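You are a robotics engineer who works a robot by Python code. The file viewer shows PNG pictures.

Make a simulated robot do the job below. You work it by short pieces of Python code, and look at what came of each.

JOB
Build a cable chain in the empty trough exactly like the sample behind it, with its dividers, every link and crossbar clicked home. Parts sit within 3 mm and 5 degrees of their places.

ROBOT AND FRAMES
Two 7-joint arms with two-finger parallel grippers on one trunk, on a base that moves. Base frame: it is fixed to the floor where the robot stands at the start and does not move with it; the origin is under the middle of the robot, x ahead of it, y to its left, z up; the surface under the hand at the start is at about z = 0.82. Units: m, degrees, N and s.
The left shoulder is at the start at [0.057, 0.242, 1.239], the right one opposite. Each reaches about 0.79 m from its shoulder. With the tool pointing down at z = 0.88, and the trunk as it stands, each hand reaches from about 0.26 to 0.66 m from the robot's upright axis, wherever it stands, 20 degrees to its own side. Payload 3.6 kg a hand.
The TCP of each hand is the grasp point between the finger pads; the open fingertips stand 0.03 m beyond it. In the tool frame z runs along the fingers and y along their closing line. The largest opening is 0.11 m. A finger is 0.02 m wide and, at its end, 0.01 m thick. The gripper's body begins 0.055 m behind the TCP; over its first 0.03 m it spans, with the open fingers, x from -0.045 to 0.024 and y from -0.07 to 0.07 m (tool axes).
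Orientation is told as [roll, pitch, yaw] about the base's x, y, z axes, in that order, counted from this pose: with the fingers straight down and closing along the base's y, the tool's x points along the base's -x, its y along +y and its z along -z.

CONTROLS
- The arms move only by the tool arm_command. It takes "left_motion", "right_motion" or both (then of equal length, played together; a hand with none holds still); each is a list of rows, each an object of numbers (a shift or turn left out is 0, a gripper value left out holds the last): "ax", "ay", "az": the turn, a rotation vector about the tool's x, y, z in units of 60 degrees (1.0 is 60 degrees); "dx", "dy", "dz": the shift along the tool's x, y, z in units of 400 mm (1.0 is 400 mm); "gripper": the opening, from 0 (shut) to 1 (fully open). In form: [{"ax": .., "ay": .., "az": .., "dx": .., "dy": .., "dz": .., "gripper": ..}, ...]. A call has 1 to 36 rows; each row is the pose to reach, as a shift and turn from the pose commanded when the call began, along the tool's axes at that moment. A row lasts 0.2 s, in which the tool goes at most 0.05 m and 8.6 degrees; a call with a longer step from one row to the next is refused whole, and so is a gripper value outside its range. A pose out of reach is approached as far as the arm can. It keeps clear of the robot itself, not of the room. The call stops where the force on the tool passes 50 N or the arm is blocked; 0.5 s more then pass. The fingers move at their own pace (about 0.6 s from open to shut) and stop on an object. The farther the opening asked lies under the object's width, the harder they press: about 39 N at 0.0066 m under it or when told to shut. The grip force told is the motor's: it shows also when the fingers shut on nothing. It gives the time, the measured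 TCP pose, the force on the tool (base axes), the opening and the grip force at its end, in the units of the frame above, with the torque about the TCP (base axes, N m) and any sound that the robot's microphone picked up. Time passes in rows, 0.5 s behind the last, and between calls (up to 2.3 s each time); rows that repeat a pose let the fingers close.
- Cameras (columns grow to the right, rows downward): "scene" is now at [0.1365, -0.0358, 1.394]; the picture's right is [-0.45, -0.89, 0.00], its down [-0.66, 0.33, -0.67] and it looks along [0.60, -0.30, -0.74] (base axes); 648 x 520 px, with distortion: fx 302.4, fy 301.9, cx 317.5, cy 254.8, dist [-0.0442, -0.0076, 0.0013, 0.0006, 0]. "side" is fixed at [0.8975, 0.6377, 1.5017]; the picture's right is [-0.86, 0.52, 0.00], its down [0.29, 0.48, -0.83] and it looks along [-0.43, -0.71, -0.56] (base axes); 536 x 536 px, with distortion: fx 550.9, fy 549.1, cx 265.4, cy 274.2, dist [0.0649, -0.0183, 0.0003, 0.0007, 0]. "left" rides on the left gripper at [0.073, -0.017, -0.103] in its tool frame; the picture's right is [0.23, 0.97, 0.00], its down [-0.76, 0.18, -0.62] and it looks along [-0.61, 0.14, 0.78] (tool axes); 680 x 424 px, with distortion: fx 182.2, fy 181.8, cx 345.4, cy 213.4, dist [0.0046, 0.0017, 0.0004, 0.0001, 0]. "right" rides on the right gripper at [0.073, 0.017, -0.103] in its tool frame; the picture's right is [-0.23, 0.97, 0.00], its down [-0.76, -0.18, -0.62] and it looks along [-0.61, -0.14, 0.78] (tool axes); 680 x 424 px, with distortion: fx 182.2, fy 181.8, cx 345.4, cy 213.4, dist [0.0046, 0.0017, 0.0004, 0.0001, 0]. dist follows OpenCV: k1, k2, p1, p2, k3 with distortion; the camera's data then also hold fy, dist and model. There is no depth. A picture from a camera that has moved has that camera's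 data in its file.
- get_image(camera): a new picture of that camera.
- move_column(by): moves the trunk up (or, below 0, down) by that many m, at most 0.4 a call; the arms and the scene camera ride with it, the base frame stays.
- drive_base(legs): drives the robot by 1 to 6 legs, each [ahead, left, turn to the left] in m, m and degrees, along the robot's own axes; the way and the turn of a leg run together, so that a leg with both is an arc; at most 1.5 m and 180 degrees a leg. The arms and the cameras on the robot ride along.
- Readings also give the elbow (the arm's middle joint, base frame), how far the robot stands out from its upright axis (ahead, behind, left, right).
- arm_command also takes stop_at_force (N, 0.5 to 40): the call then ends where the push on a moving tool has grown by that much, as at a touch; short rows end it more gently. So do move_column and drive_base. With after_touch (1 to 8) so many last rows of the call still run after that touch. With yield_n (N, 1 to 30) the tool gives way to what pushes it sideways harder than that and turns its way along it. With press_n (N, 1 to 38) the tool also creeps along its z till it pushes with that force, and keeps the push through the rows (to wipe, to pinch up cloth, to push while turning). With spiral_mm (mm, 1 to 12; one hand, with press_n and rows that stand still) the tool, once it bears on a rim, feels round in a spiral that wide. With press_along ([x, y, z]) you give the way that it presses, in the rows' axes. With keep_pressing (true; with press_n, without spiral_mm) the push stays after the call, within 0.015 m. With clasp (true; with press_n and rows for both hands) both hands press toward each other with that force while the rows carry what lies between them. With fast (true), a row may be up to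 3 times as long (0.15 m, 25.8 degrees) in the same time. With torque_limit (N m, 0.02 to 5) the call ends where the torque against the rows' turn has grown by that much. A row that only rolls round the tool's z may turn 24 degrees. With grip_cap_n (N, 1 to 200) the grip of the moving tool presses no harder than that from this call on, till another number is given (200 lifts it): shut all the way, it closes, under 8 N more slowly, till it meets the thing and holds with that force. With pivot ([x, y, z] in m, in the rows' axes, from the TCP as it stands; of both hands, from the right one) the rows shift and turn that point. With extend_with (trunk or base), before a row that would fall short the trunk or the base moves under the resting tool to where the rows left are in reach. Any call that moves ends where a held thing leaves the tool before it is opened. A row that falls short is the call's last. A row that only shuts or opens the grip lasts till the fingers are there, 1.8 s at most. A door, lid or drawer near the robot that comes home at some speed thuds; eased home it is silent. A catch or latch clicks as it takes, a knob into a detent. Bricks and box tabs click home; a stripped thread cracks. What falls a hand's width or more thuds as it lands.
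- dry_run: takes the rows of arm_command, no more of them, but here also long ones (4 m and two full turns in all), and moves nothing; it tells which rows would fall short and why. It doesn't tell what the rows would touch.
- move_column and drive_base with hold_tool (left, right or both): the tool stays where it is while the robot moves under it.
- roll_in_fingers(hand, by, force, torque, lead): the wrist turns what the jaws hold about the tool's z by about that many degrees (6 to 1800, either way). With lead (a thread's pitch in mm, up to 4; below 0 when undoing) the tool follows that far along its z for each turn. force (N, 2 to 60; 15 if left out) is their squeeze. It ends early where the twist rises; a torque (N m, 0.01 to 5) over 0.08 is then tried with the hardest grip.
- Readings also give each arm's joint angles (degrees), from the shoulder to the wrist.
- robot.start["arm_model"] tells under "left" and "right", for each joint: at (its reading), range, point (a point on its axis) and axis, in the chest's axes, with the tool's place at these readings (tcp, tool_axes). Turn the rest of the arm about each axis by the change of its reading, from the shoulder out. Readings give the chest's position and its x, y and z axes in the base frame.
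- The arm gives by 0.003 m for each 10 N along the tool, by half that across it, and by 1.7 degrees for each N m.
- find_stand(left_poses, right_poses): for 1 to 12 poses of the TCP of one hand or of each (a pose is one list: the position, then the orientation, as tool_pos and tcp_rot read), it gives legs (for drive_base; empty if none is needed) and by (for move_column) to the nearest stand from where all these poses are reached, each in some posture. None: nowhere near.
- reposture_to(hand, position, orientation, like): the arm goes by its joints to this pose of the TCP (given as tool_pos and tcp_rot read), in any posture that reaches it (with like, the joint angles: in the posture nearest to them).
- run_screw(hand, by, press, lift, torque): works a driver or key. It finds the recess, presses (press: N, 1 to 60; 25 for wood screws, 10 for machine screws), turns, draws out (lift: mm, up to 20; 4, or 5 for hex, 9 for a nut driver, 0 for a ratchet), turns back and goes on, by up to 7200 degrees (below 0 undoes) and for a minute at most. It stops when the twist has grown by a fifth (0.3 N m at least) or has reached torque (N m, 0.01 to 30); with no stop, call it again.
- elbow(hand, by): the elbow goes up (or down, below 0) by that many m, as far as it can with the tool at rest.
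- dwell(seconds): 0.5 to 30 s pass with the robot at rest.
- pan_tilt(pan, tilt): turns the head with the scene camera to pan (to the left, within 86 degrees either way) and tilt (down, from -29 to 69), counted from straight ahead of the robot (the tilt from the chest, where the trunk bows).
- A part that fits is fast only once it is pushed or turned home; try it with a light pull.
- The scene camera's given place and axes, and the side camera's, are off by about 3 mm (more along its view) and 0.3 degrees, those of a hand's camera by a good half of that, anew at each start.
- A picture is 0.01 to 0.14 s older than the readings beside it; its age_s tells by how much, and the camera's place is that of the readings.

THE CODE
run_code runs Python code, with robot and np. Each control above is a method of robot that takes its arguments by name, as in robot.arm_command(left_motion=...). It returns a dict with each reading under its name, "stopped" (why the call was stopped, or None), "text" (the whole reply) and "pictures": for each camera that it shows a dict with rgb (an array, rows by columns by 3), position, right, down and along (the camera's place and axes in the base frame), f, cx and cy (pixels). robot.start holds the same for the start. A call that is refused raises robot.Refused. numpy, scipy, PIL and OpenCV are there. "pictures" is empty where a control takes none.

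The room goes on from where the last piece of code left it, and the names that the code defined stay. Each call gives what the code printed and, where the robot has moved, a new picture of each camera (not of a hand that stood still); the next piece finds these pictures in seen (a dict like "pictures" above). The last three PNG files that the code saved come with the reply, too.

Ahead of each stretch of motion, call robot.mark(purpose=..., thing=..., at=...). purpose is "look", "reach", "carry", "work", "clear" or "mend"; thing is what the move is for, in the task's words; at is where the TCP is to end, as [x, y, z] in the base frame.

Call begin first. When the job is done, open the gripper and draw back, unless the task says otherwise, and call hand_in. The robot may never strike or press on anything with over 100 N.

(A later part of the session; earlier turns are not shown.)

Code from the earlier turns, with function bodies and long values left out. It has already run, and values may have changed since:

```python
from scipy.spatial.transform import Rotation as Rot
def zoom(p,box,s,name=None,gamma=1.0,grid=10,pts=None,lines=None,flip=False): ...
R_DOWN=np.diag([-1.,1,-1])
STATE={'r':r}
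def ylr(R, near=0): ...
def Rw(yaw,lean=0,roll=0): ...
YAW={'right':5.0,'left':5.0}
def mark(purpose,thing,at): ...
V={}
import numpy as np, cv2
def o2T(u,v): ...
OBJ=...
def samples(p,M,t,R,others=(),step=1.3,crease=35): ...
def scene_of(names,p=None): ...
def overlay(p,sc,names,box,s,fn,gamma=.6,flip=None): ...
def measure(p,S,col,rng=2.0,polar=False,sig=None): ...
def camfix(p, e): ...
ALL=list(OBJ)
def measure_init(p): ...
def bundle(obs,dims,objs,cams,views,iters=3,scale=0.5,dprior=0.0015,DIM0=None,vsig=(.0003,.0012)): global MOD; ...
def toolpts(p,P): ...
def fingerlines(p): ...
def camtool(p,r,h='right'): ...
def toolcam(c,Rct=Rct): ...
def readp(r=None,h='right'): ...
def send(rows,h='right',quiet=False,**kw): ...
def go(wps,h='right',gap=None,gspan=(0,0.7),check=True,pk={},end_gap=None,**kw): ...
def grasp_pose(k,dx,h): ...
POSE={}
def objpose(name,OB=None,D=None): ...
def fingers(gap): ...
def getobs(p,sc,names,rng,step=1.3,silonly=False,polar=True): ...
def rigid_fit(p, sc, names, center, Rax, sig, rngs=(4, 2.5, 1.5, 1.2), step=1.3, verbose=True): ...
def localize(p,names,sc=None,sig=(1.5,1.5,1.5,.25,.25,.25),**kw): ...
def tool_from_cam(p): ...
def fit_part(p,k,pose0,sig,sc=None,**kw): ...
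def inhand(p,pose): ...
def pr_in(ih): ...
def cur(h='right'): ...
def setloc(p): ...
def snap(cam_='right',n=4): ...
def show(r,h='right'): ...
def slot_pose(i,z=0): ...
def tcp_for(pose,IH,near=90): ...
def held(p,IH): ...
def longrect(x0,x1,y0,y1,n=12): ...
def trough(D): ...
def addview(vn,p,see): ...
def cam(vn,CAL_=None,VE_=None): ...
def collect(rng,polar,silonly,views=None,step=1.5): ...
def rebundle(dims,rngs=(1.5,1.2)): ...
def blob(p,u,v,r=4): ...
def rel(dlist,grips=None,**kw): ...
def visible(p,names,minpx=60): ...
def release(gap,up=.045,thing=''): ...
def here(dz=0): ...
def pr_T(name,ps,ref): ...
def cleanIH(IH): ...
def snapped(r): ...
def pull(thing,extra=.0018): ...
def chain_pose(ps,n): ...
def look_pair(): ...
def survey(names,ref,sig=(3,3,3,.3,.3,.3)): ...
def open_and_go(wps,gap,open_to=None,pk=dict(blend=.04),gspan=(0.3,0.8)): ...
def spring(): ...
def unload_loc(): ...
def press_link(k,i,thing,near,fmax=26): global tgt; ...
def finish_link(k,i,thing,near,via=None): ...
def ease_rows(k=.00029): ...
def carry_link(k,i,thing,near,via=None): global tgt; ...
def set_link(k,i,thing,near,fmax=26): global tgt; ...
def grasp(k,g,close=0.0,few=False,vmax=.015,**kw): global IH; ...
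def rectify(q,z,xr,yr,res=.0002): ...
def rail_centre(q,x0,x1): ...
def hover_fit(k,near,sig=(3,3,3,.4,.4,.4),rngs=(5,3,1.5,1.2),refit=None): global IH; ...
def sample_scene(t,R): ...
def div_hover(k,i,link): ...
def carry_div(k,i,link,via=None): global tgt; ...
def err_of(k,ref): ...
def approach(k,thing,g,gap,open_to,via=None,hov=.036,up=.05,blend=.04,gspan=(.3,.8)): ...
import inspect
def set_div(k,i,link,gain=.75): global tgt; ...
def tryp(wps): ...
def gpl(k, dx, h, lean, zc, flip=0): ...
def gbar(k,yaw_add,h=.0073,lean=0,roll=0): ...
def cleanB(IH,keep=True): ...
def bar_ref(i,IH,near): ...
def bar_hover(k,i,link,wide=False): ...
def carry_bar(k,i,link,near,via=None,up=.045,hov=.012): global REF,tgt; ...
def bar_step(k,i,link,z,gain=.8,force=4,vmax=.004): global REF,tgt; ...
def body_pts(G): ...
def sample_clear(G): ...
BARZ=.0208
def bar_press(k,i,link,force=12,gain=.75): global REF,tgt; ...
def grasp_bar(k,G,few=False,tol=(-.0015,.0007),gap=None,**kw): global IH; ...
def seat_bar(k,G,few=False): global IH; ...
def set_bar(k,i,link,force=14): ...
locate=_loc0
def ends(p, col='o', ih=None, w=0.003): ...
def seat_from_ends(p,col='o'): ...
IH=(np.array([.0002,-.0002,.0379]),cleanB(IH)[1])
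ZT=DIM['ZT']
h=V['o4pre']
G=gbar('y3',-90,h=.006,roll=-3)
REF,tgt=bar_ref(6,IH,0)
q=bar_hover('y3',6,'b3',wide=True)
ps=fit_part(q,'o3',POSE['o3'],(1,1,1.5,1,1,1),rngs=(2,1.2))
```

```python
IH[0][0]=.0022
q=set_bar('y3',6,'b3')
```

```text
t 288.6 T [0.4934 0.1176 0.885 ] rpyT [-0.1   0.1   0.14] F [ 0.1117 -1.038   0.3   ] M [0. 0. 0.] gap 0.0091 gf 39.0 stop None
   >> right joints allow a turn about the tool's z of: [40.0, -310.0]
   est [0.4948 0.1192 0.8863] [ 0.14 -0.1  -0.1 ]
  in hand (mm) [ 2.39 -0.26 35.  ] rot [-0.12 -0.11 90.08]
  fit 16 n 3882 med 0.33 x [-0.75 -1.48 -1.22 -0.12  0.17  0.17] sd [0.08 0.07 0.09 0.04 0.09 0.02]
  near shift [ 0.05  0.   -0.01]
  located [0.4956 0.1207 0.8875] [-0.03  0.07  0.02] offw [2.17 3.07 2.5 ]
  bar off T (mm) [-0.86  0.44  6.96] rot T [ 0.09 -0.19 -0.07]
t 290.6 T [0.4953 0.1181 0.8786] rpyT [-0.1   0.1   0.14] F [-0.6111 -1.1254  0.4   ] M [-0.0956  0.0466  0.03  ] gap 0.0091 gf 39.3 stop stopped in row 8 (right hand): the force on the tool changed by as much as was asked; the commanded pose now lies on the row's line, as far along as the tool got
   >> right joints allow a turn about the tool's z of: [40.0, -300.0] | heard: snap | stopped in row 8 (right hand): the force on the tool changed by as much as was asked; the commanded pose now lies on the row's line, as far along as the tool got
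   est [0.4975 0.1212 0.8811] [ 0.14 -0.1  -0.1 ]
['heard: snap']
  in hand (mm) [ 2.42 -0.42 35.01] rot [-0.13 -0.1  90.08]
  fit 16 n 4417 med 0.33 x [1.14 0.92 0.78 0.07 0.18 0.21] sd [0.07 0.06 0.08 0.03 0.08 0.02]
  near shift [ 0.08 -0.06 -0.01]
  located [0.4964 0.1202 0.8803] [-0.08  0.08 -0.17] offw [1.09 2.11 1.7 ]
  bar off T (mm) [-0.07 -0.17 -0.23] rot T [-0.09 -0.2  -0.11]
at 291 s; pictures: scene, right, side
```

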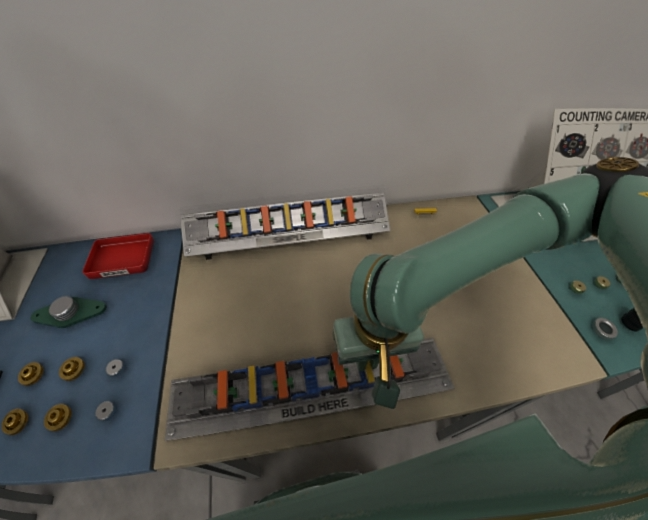

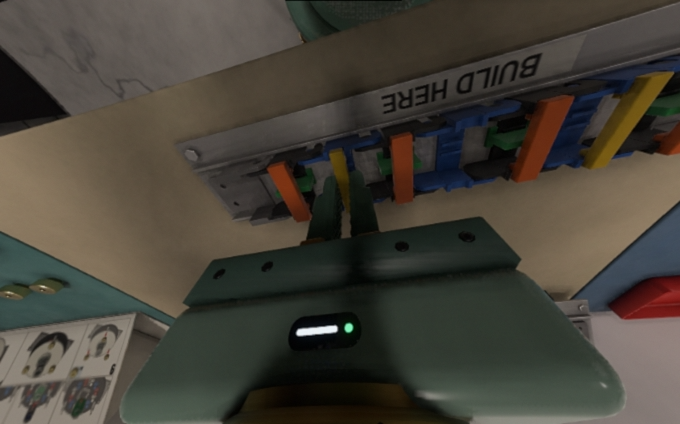

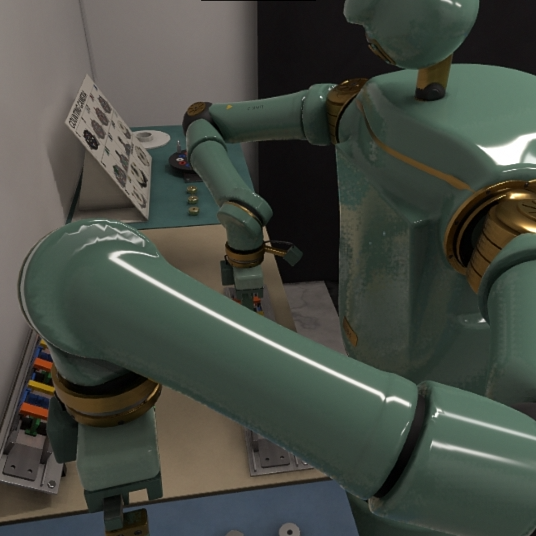

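```python
POSE['y3']=slot_pose(6,BARZ)
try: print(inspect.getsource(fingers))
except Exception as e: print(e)
ps=fit_part(V['y3low'],'y2',objpose('y2'),(2,2,.05,.02,.02,2),rngs=(2,1.2)); pr_T('y2',ps,objpose('y2'))
def gend(k,z0=.0073,dx=.005,lean=16):
    o=OBJ[k]; a=np.radians(o[3]); R=Rw(o[3],lean,0)
    tip=np.array([o[1]+dx*np.cos(a),o[2]+dx*np.sin(a),ZT+z0+dx*np.tan(np.radians(lean))])
    return np.r_[tip-R[:,2]*.03,o[3],lean,0]
G=gend('y2'); print(G,body_pts(G)[:,0].max(),sample_clear(G))
H_=G.copy(); H_[:3]-=Rw(*G[3:])[:,2]*.026
print(tryp([here(.03),H_+[-.01,0,.02,0,0,0],H_,G])[:200])
```

```text
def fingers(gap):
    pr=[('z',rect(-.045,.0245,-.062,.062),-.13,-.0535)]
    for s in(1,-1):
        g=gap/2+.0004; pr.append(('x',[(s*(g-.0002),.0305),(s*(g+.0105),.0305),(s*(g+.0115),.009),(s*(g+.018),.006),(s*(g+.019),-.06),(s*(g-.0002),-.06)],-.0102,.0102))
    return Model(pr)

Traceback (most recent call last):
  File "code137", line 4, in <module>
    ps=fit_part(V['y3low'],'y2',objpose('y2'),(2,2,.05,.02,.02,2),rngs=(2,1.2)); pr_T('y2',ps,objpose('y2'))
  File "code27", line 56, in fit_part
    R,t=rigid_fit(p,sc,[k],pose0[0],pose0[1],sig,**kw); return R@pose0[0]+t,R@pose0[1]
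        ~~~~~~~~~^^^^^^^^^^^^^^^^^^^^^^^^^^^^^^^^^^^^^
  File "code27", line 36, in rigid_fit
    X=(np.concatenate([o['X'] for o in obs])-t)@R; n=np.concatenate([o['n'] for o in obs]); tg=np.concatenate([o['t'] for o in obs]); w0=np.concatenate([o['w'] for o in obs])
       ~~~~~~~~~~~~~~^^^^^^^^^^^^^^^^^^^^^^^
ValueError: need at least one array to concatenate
at 291 s; pictures: none, as the robot has not moved
```

```python
def gend(k,z0=.0073,dx=.005,lean=16):
    o=OBJ[k]; a=np.radians(o[3]); R=Rw(o[3],lean,0)
    tip=np.array([o[1]+dx*np.cos(a),o[2]+dx*np.sin(a),ZT+z0+dx*np.tan(np.radians(lean))])
    return np.r_[tip-R[:,2]*.03,o[3],lean,0]
G=gend('y2'); print(G,body_pts(G)[:,0].max(),sample_clear(G))
H_=G.copy(); H_[:3]-=Rw(*G[3:])[:,2]*.026
print(tryp([here(.03),H_+[-.01,0,.02,0,0,0],H_,G])[:200])
```

```text
[ 0.8525 -0.1367  0.8586 -6.5535 16.      0.    ] 0.8884405745914893 0.04557448042264947
every row is in reach
at 291 s; pictures: scene, side
```

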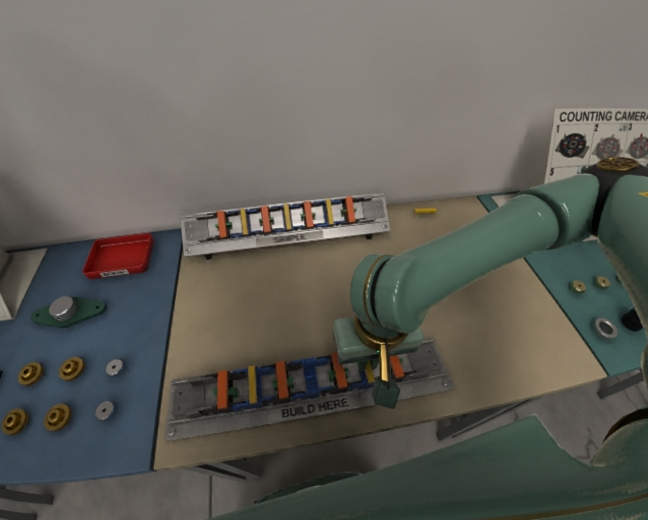

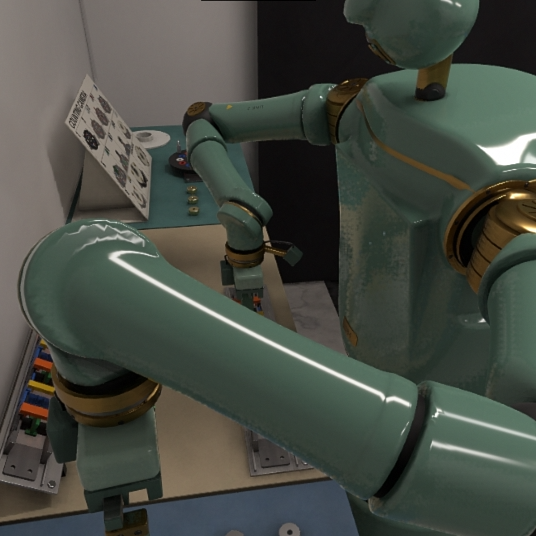

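```python
mark('reach','yellow crossbar',G)
open_and_go([here(.028),H_+[-.014,0,.022,0,0,0],H_],.072,.017,pk=dict(blend=.018),gspan=(.3,.8))
p=snap(); q=locate(p,sig=(3,3,1.5,.4,.4,.4),rngs=(7,4,2.5,1.5,1.2)); setloc(q); V['y2pre']=q
print('  to go',np.round(G-np.r_[q['tcp'],ylr(q['Rt'],YAW['right'])],4))
overlay(q,scene_of(ALL,q),['y2','fing'],(270,110,420,240),7,'a.png')
```

```text
t 295.2 T [ 0.8426 -0.1399  0.8802] rpyT [  0.4  -15.7   -6.56] F [-0.1212 -0.4851  0.3   ] M [-0.0577  0.0082 -0.03  ] gap 0.0718 gf 0.1 stop None
   >> right joints allow a turn about the tool's z of: [120.0, -220.0]
   est [ 0.8437 -0.1378  0.8819] [-6.56 15.7   0.4 ]
  fit ['y2'] n 176 med 0.14 x [-1.23 -1.46 -0.   -0.02 -0.02 -0.  ] sd [0.69 0.42 0.73 0.34 0.39 0.31]
  located [ 0.8449 -0.1364  0.8819] [-6.56 15.67  0.42] offw [2.32 3.56 1.71]
  to go [ 0.0076 -0.0003 -0.0233  0.0081  0.3257 -0.4171]
at 295 s; pictures: scene, right, side, a.png
```

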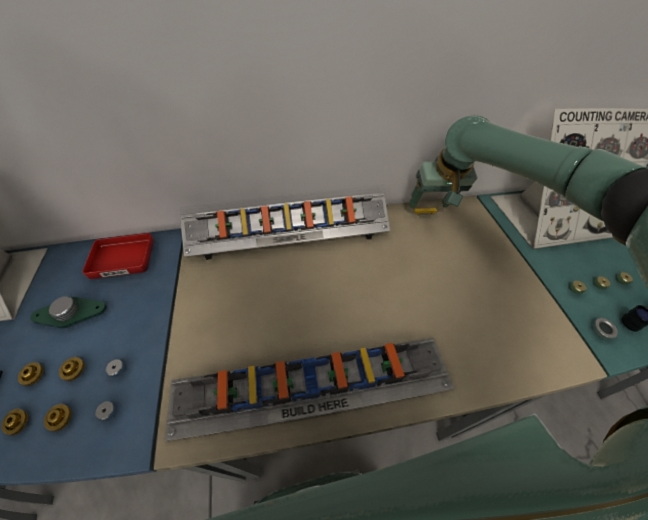

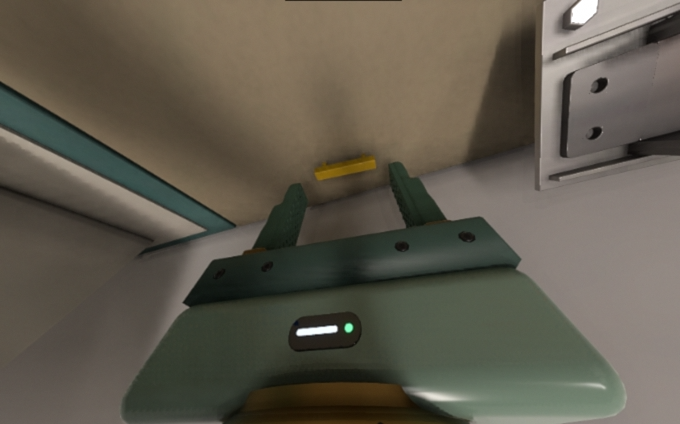

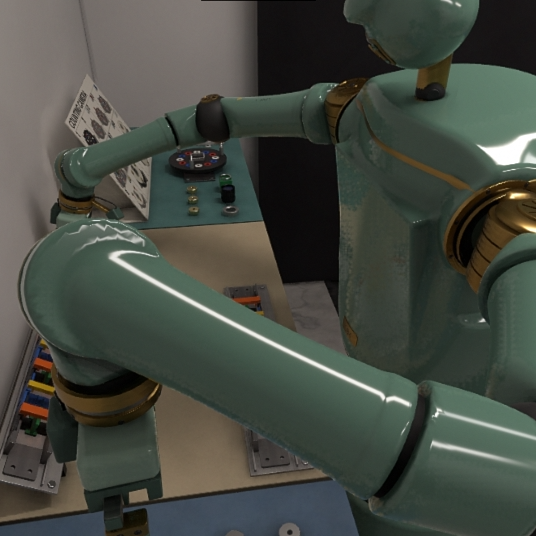

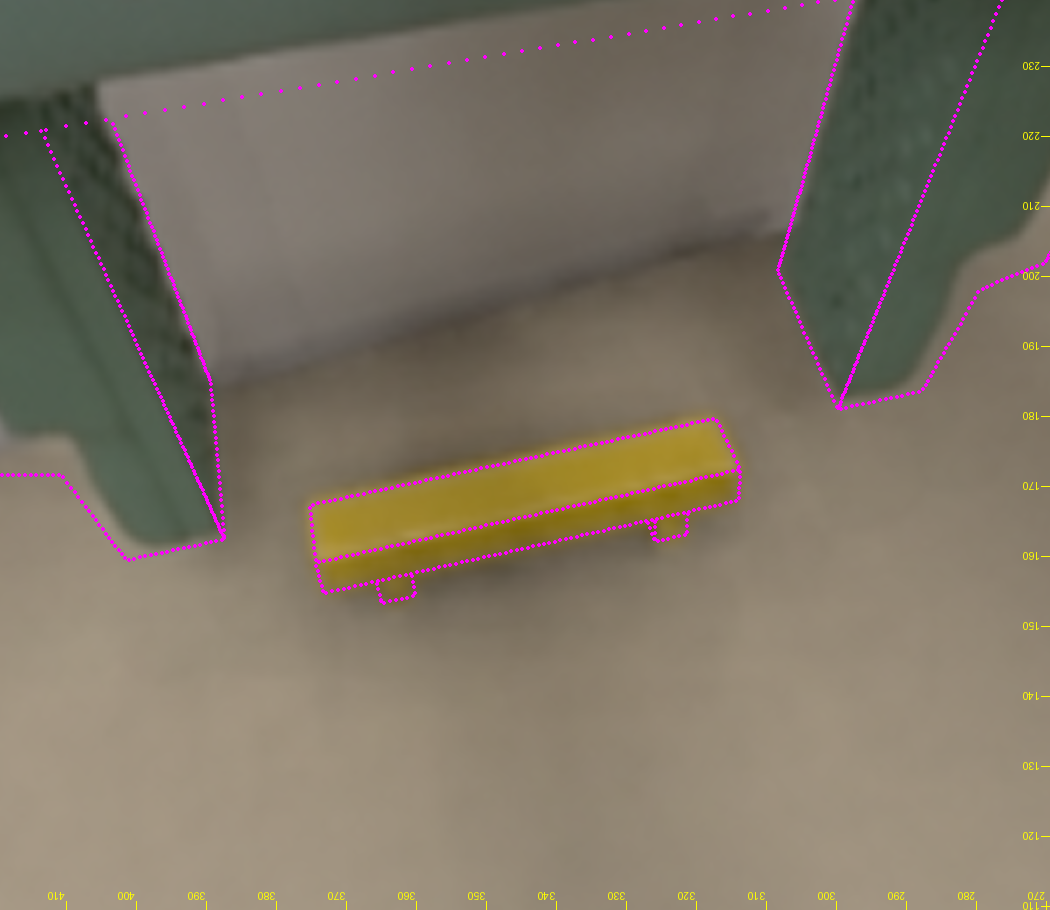

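```python
r=go([G+[-.002,0,.008,0,0,0],G],pk=dict(vmax=.007,acc=.5,blend=.008),gap=.066,gspan=(.3,1),stop_at_force=5)
p=snap(); q=locate(p,sig=(2,2,1.2,.3,.3,.3),rngs=(4,2.5,1.5,1.2)); setloc(q); V['y2low']=q
print('  to go',np.round(1000*(G[:3]-q['tcp']),2), np.round(G[3:]-ylr(q['Rt'],YAW['right']),2))
overlay(q,scene_of(ALL,q),['y2'],(280,130,410,220),8,'a.png')
```

```text
t 297.0 T [ 0.8508 -0.1389  0.8563] rpyT [ -0.   -15.9   -6.56] F [-0.6015  0.3977 -0.7   ] M [-0.0247  0.033   0.    ] gap 0.0661 gf 0.0 stop None
   >> right joints allow a turn about the tool's z of: [130.0, -210.0]
   est [ 0.8531 -0.1353  0.858 ] [-6.56 15.9  -0.  ]
  fit ['y2'] n 205 med 0.16 x [-0.31  1.1  -0.3   0.05 -0.02 -0.02] sd [0.56 0.24 0.59 0.26 0.29 0.25]
  located [ 0.8534 -0.1364  0.8583] [-6.52 15.88 -0.06] offw [2.64 2.47 2.01]
  to go [-0.9  -0.31  0.31] [-0.03  0.12  0.06]
at 297 s; pictures: scene, right, side, a.png
```

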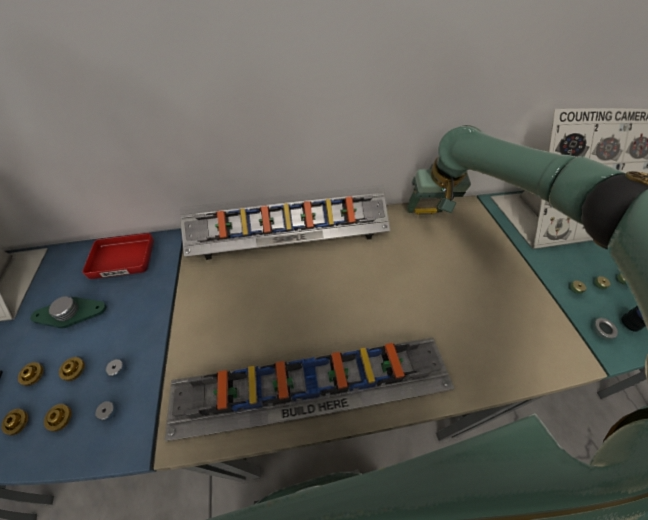

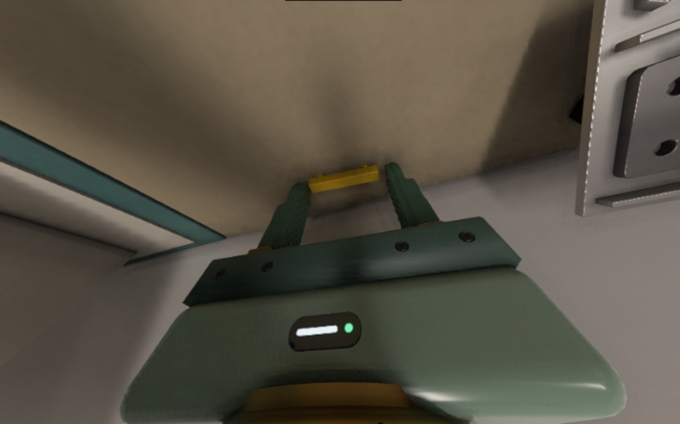

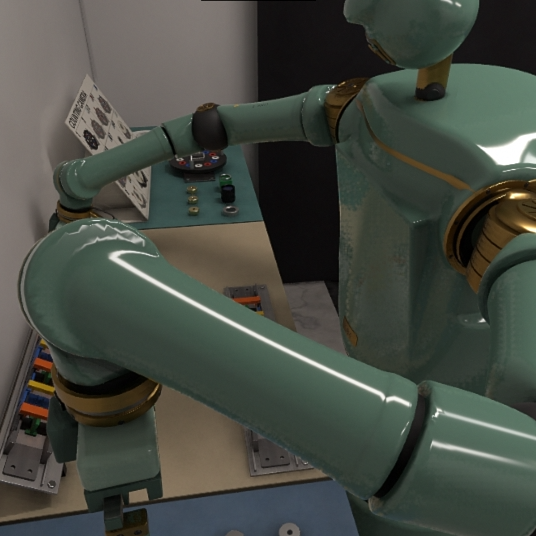

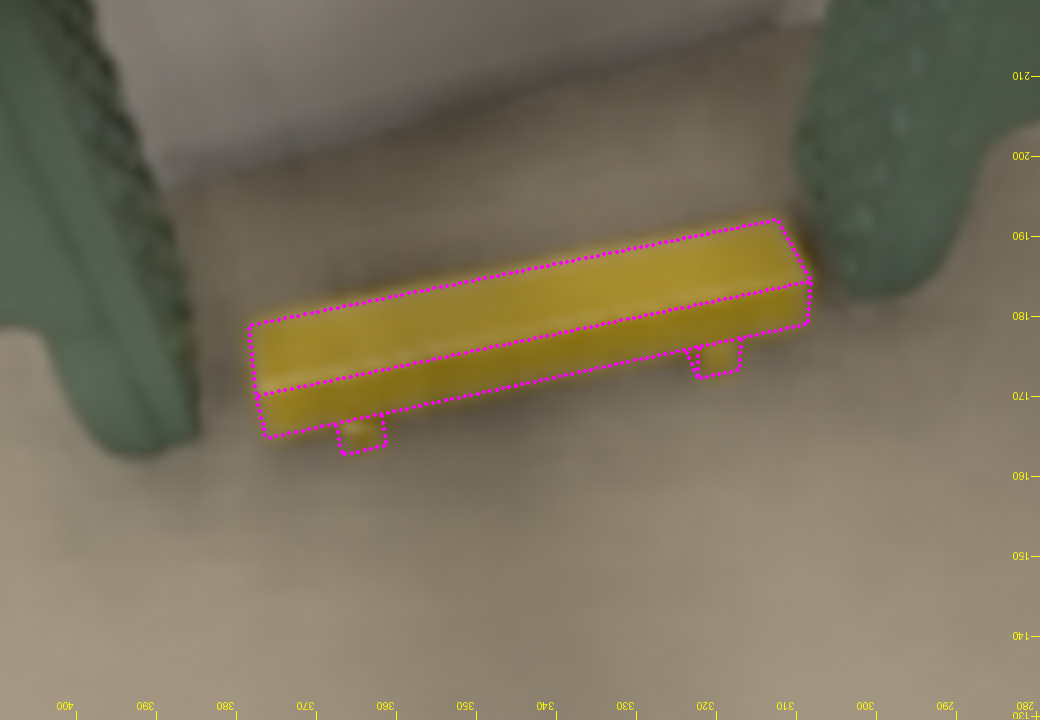

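```python
r=rel([(0,0,0)],grips=[0])
p=snap(); q=locate(p,sig=(1,1,.8,.3,.3,.3),rngs=(3,1.5,1.2)); V['y2g']=q
ps=fit_part(q,'y2',objpose('y2'),(.7,1,.6,.5,1.5,1),rngs=(2,1.5,1.2)); IH=inhand(q,ps); pr_in(IH); POSE['y2']=ps
overlay(q,scene_of(ALL,q),['y2'],(280,130,410,220),8,'a.png')
```

```text
t 298.1 T [ 0.8507 -0.1389  0.8566] rpyT [ -0.1  -16.2   -6.36] F [ 0.5627 -0.3055 -0.4   ] M [0.0015 0.0223 0.01  ] gap 0.0549 gf 38.5 stop None
   >> right joints allow a turn about the tool's z of: [130.0, -210.0]
   est [ 0.8533 -0.1364  0.8586] [-6.36 16.2  -0.1 ]
  fit ['y2'] n 194 med 0.15 x [ 0.17 -0.    0.47 -0.08 -0.03  0.08] sd [0.53 0.23 0.55 0.26 0.29 0.26]
  fit ['y2'] n 194 med 0.14 x [-0.04 -0.01  0.15 -0.05 -0.52  0.18] sd [0.43 0.19 0.43 0.45 1.08 0.51]
  in hand (mm) [ 7.76 -0.35 36.21] rot [-0.   15.64  0.09]
at 298 s; pictures: scene, right, side, a.png
```

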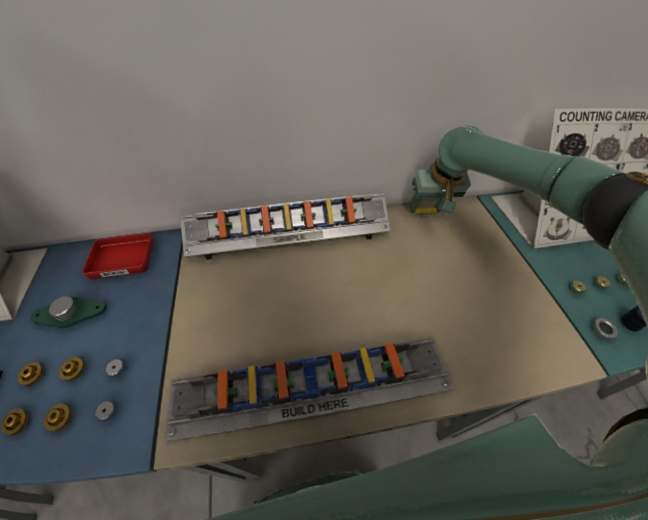

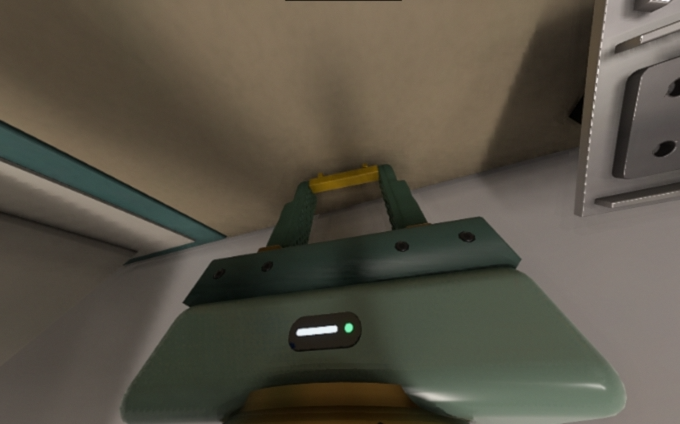

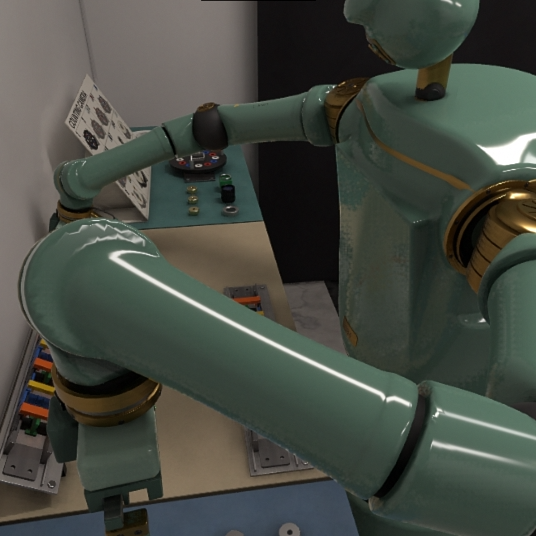

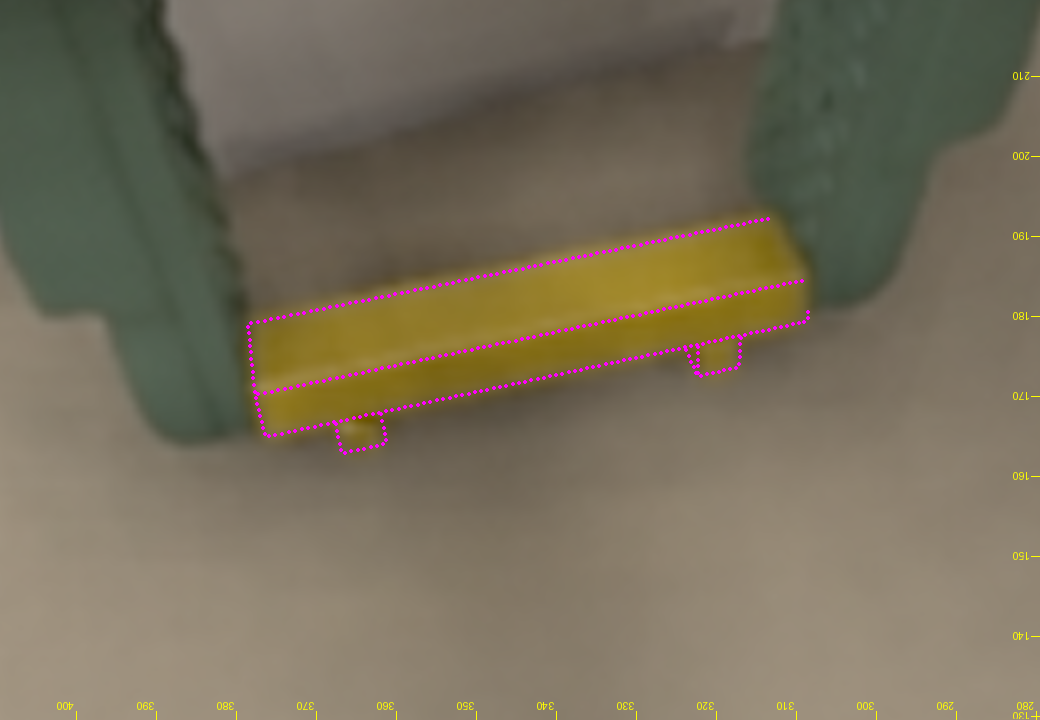

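```python
IH=(np.array([.00776,-.0003,.0362]),R_DOWN@Rot.from_euler('y',16,degrees=True).as_matrix()); pr_in(IH)
def bar_ref(i,IH,near):
    ps=slot_pose(i,BARZ); return ps,tcp_for(ps,cleanIH(IH),near)
REF,tgt=bar_ref(4,IH,90); print(tgt); mark('carry','yellow crossbar',tgt)
go([here(.035)+[-.012,0,0,0,0,0],(.76,-.095,.908,8,16,0),tgt+[0,0,.03,0,0,0],tgt+[0,0,.012,0,0,0]],pk=dict(blend=.022))
q=bar_hover('y2',4,'b2',wide=True)
overlay(q,scene_of(ALL,q),['y2','b2','o4','k3'],(270,60,420,220),7,'a.png')
```

```text
in hand (mm) [ 7.76 -0.3  36.2 ] rot [ 0. 16.  0.]
[ 0.4937  0.2094  0.8825 90.18   16.      0.    ]
t 302.3 T [0.4896 0.2072 0.8919] rpyT [  0.1  -16.    90.34] F [-0.6451 -0.2717 -0.3   ] M [0.   0.   0.01] gap 0.0549 gf 39.1 stop None
   >> right joints allow a turn about the tool's z of: [130.0, -210.0]
   est [0.4922 0.2096 0.8939] [90.34 16.    0.1 ]
  in hand (mm) [ 7.74 -0.42 36.15] rot [ 0.02 16.   -0.01]
  fit 15 n 2342 med 0.29 x [ 0.3   0.94  0.06 -0.14  0.    0.09] sd [0.13 0.04 0.09 0.06 0.15 0.04]
  near shift [-0.15  0.17  0.01]
  located [0.4918 0.2088 0.8939] [90.25 16.14  0.09] offw [2.23 1.65 1.95]
  bar off T (mm) [-1.99 -0.52 11.39] rot T [0.14 0.09 0.1 ]
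at 302 s; pictures: scene, right, side, a.png
```

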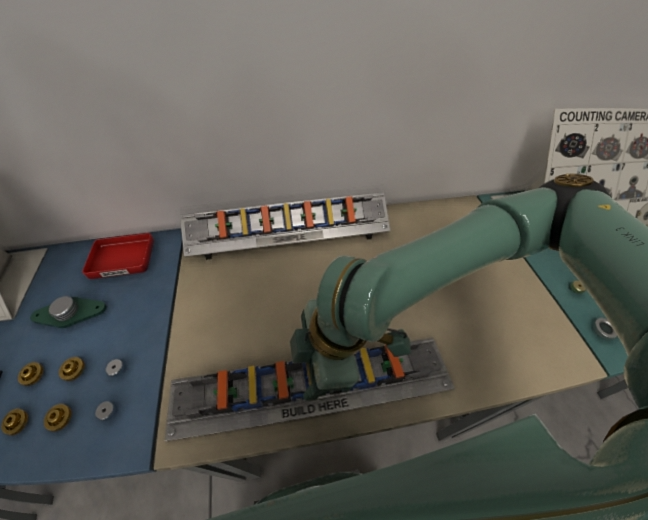

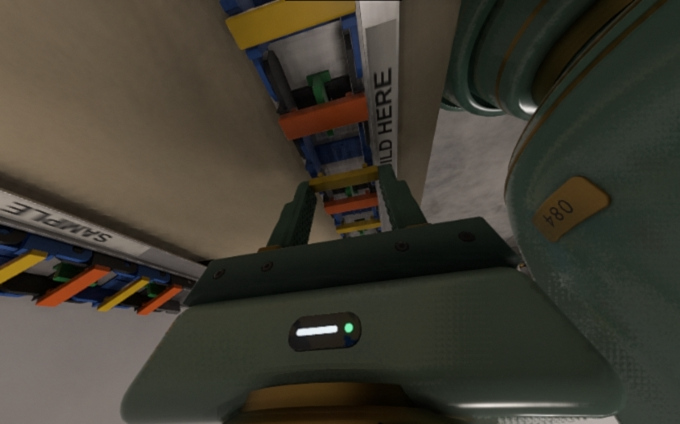

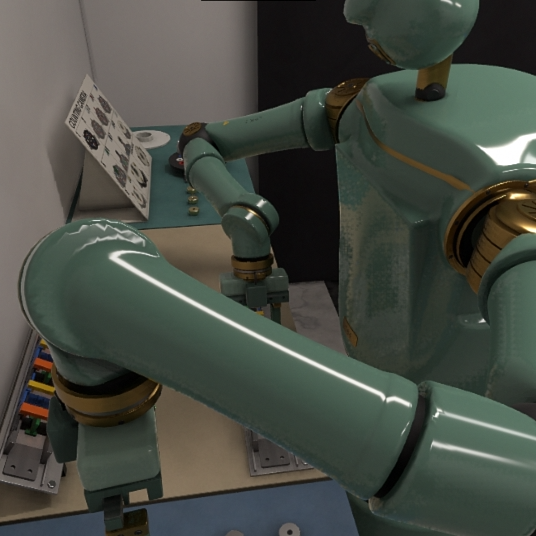

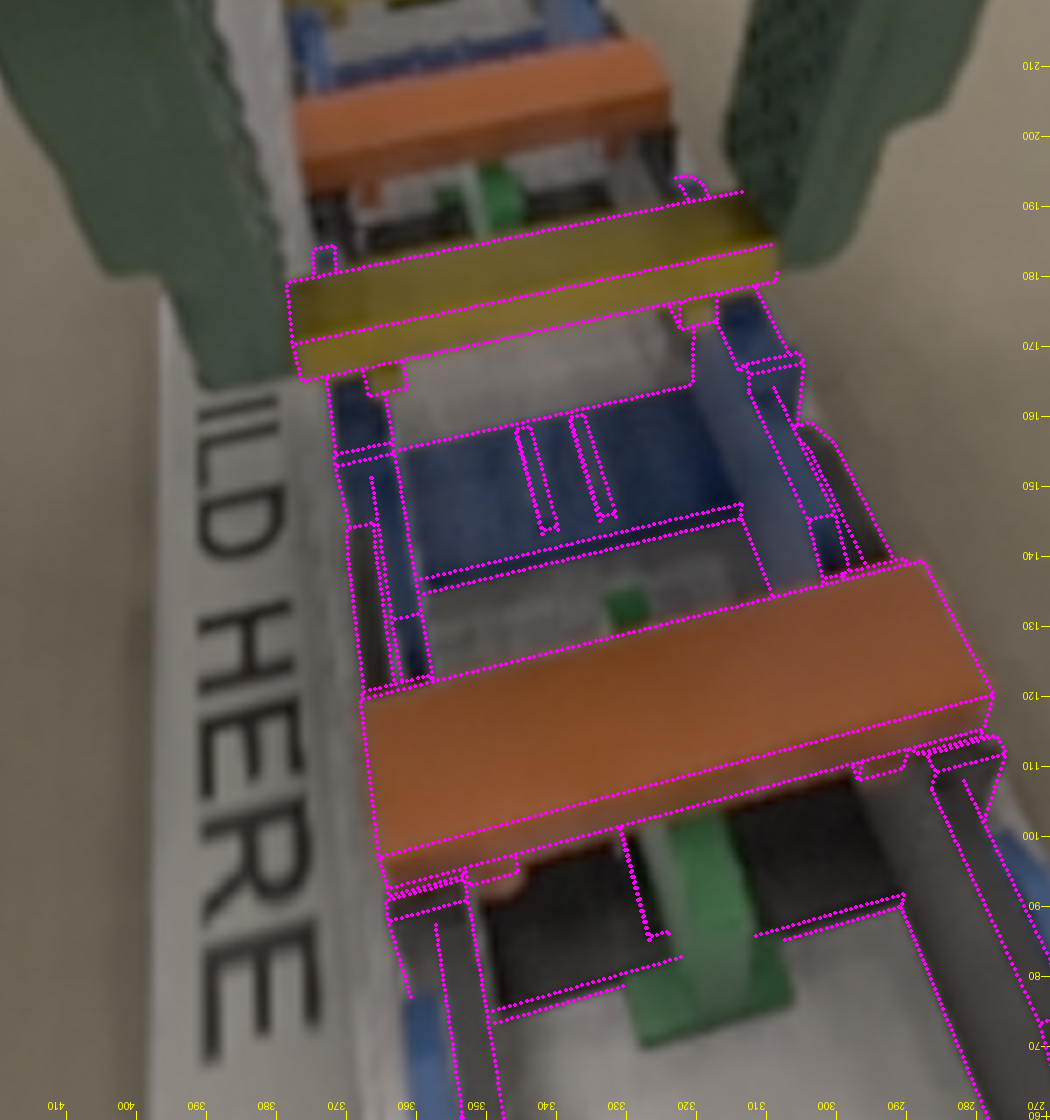

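```python
q=set_bar('y2',4,'b2',force=12)
overlay(q,scene_of(ALL,q),['y2','b2'],(280,120,410,220),8,'a.png')
```

```text
t 303.6 T [0.4907 0.2084 0.8867] rpyT [  0.1  -16.    90.24] F [ 0.291   0.3396 -0.3   ] M [ 0.0262 -0.0107 -0.01  ] gap 0.0549 gf 38.9 stop None
   >> right joints allow a turn about the tool's z of: [130.0, -210.0]
   est [0.4929 0.21   0.8887] [90.24 16.    0.1 ]
  in hand (mm) [ 7.65 -0.24 36.14] rot [ 0.   16.01 -0.  ]
  fit 15 n 2410 med 0.3 x [-1.13  1.52 -0.03 -0.13  0.03  0.04] sd [0.11 0.04 0.09 0.06 0.14 0.04]
  near shift [-0.18  0.05  0.03]
  located [0.4939 0.2086 0.8887] [90.21 16.13  0.07] offw [3.23 0.16 1.99]
  bar off T (mm) [ 0.14 -0.79  6.24] rot T [0.13 0.07 0.05]
t 305.3 T [0.4911 0.209  0.8814] rpyT [  0.1  -15.9   90.34] F [-2.8277 -2.8185  4.4   ] M [-0.1043  0.1188  0.    ] gap 0.0549 gf 39.3 stop stopped in row 6 (right hand): the force on the tool changed by as much as was asked; the commanded pose now lies on the row's line, as far along as the tool got
   >> right joints allow a turn about the tool's z of: [130.0, -210.0] | stopped in row 6 (right hand): the force on the tool changed by as much as was asked; the commanded pose now lies on the row's line, as far along as the tool got
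   est [0.4943 0.2092 0.8834] [90.34 15.9   0.1 ]
[]
  in hand (mm) [ 7.41 -0.26 36.17] rot [ 0.01 16.01 -0.02]
  fit 15 n 2385 med 0.31 x [ 0.14 -0.03 -0.06 -0.17  0.11  0.1 ] sd [0.1  0.04 0.09 0.06 0.14 0.04]
  near shift [-0.15  0.08 -0.01]
  located [0.4941 0.2092 0.8835] [90.27 16.07 -0.02] offw [2.98 0.25 2.05]
  bar off T (mm) [ 0.35 -0.13  0.99] rot T [ 0.07 -0.02  0.08]
at 305 s; pictures: scene, right, side, a.png
```

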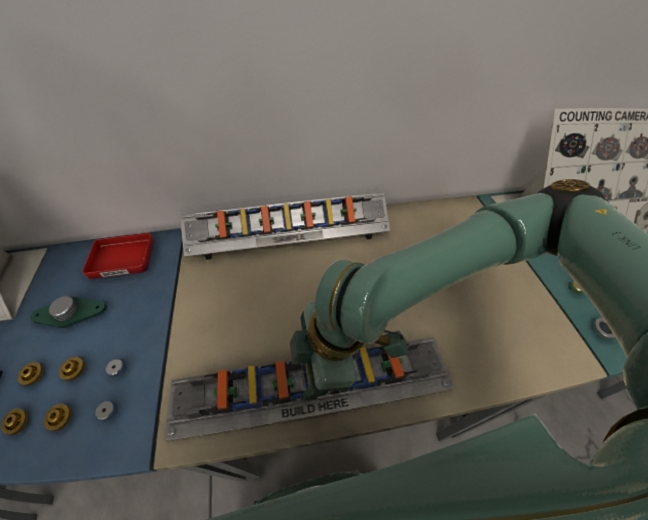

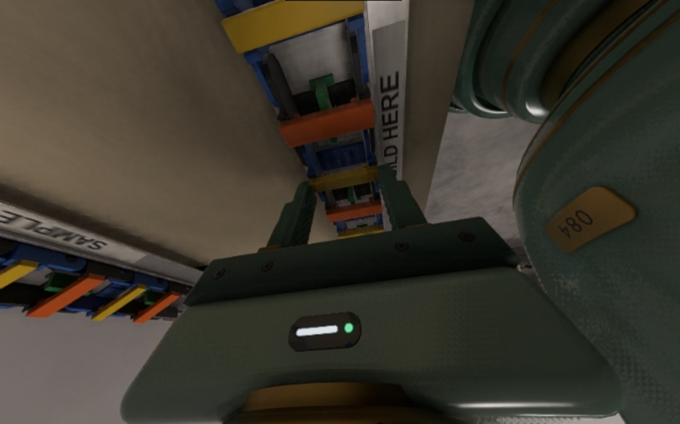

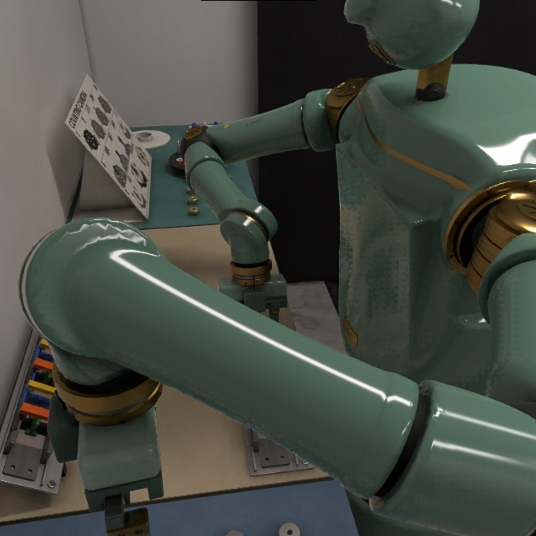

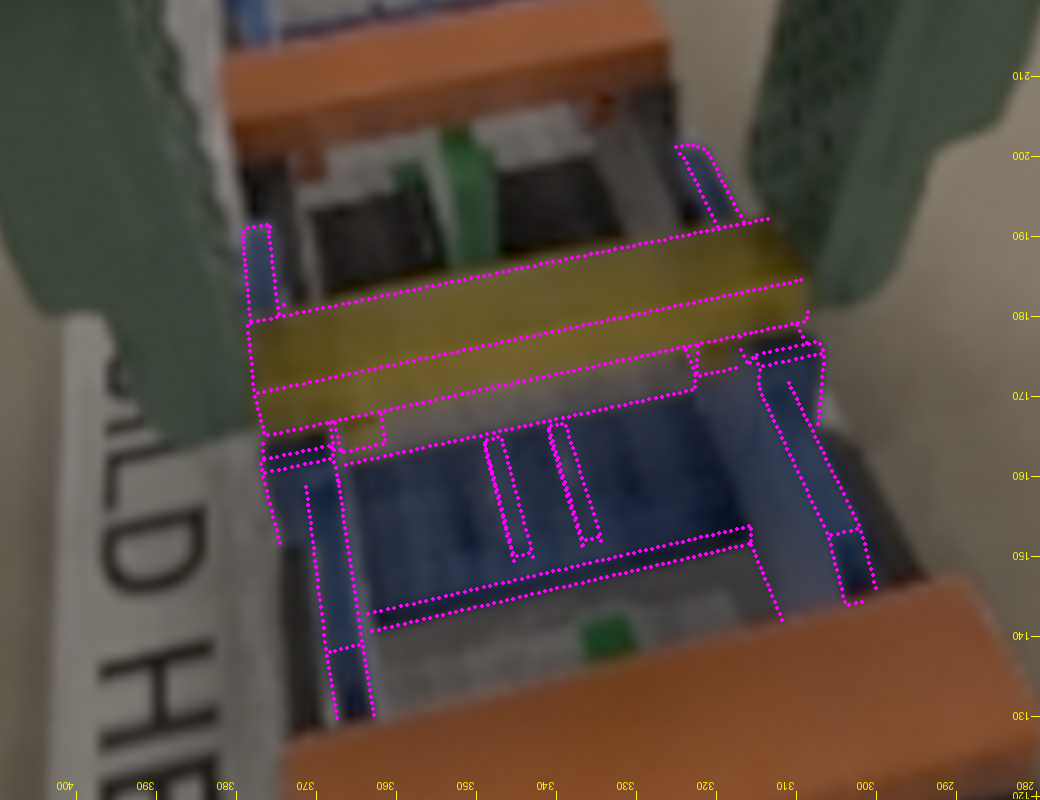

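```python
r=rel([(-.0002,-.0006,-z) for z in (.0005,.002,.004,.006,.008)],stop_at_force=14)
print(snapped(r)); q=bar_hover('y2',4,'b2')
```

```text
t 306.9 T [0.4913 0.2085 0.8811] rpyT [  0.3  -16.1   90.34] F [-0.9652 -1.0575 -0.3   ] M [-0.0286  0.0422  0.03  ] gap 0.055 gf 38.5 stop stopped in row 5 (right hand): the force on the tool changed by as much as was asked; the commanded pose now lies on the row's line, as far along as the tool got
   >> right joints allow a turn about the tool's z of: [130.0, -210.0] | heard: snap | stopped in row 5 (right hand): the force on the tool changed by as much as was asked; the commanded pose now lies on the row's line, as far along as the tool got
   est [0.4943 0.2088 0.8832] [90.34 16.1   0.3 ]
['heard: snap']
  in hand (mm) [ 7.44 -0.14 36.17] rot [-0.01 16.    0.02]
  fit 15 n 2458 med 0.31 x [-0.28 -0.37 -0.07  0.01  0.    0.1 ] sd [0.1  0.03 0.08 0.05 0.14 0.04]
  near shift [-0.14  0.09 -0.02]
  located [0.4944 0.2092 0.8832] [90.24 16.09  0.3 ] offw [3.17 0.68 2.11]
  bar off T (mm) [ 0.53 -0.15  0.75] rot T [0.09 0.28 0.14]
at 307 s; pictures: scene, side
```

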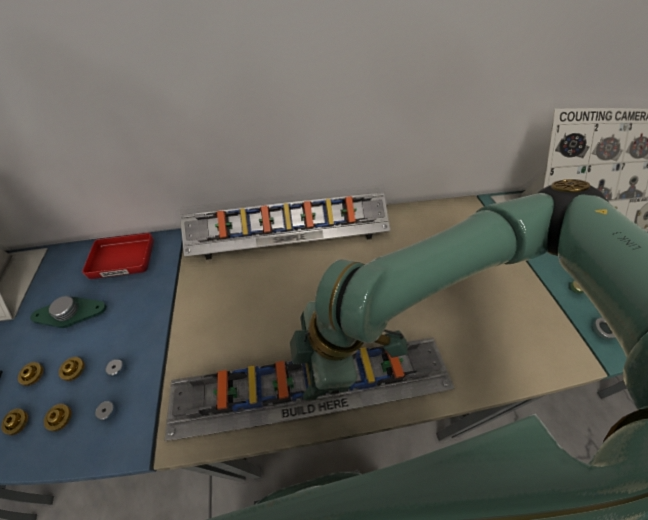

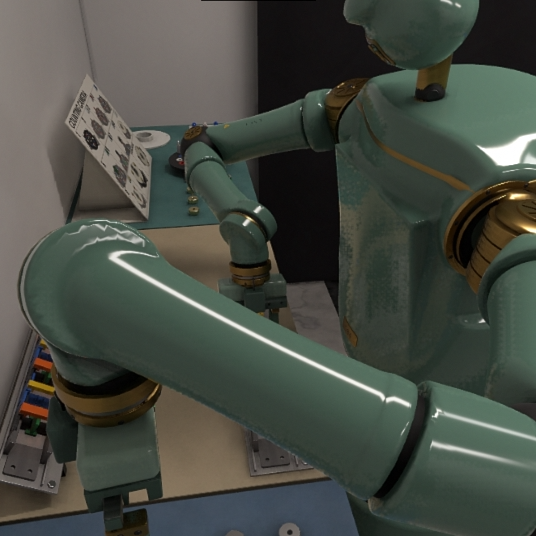

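```python
POSE['y2']=slot_pose(4,BARZ)
E=(.525,.20,.955,0,0,0); mark('clear','cable chain',E)
open_and_go([here(.035),E],.075,.072,pk=dict(blend=.025))
print(snapped(STATE['r']))
p=snap('right',8); q=locate(p,sig=(4,4,4,.4,.4,.4),rngs=(7,4,2.5,1.5,1.2)); setloc(q); V['fin']=q
zoom(q,(140,20,560,200),3,'a.png',gamma=.7,flip=True,grid=0)
```

```text
t 311.0 T [0.5228 0.1988 0.9523] rpyT [-0.2  -0.3  -0.26] F [0.291  0.3396 0.3   ] M [0.0107 0.0262 0.02  ] gap 0.0749 gf 0.1 stop None
   >> right joints allow a turn about the tool's z of: [40.0, -340.0]
   est [0.526  0.1995 0.9544] [-0.26  0.3  -0.2 ]
[]
  fit 20 n 4675 med 0.35 x [ 2.01 -2.57 -0.41 -0.08  0.49  0.14] sd [0.27 0.1  0.11 0.03 0.14 0.02]
  located [0.524  0.2021 0.9548] [-0.41  0.79 -0.12] offw [1.16 3.25 2.5 ]
at 311 s; pictures: scene, right, side, a.png
```

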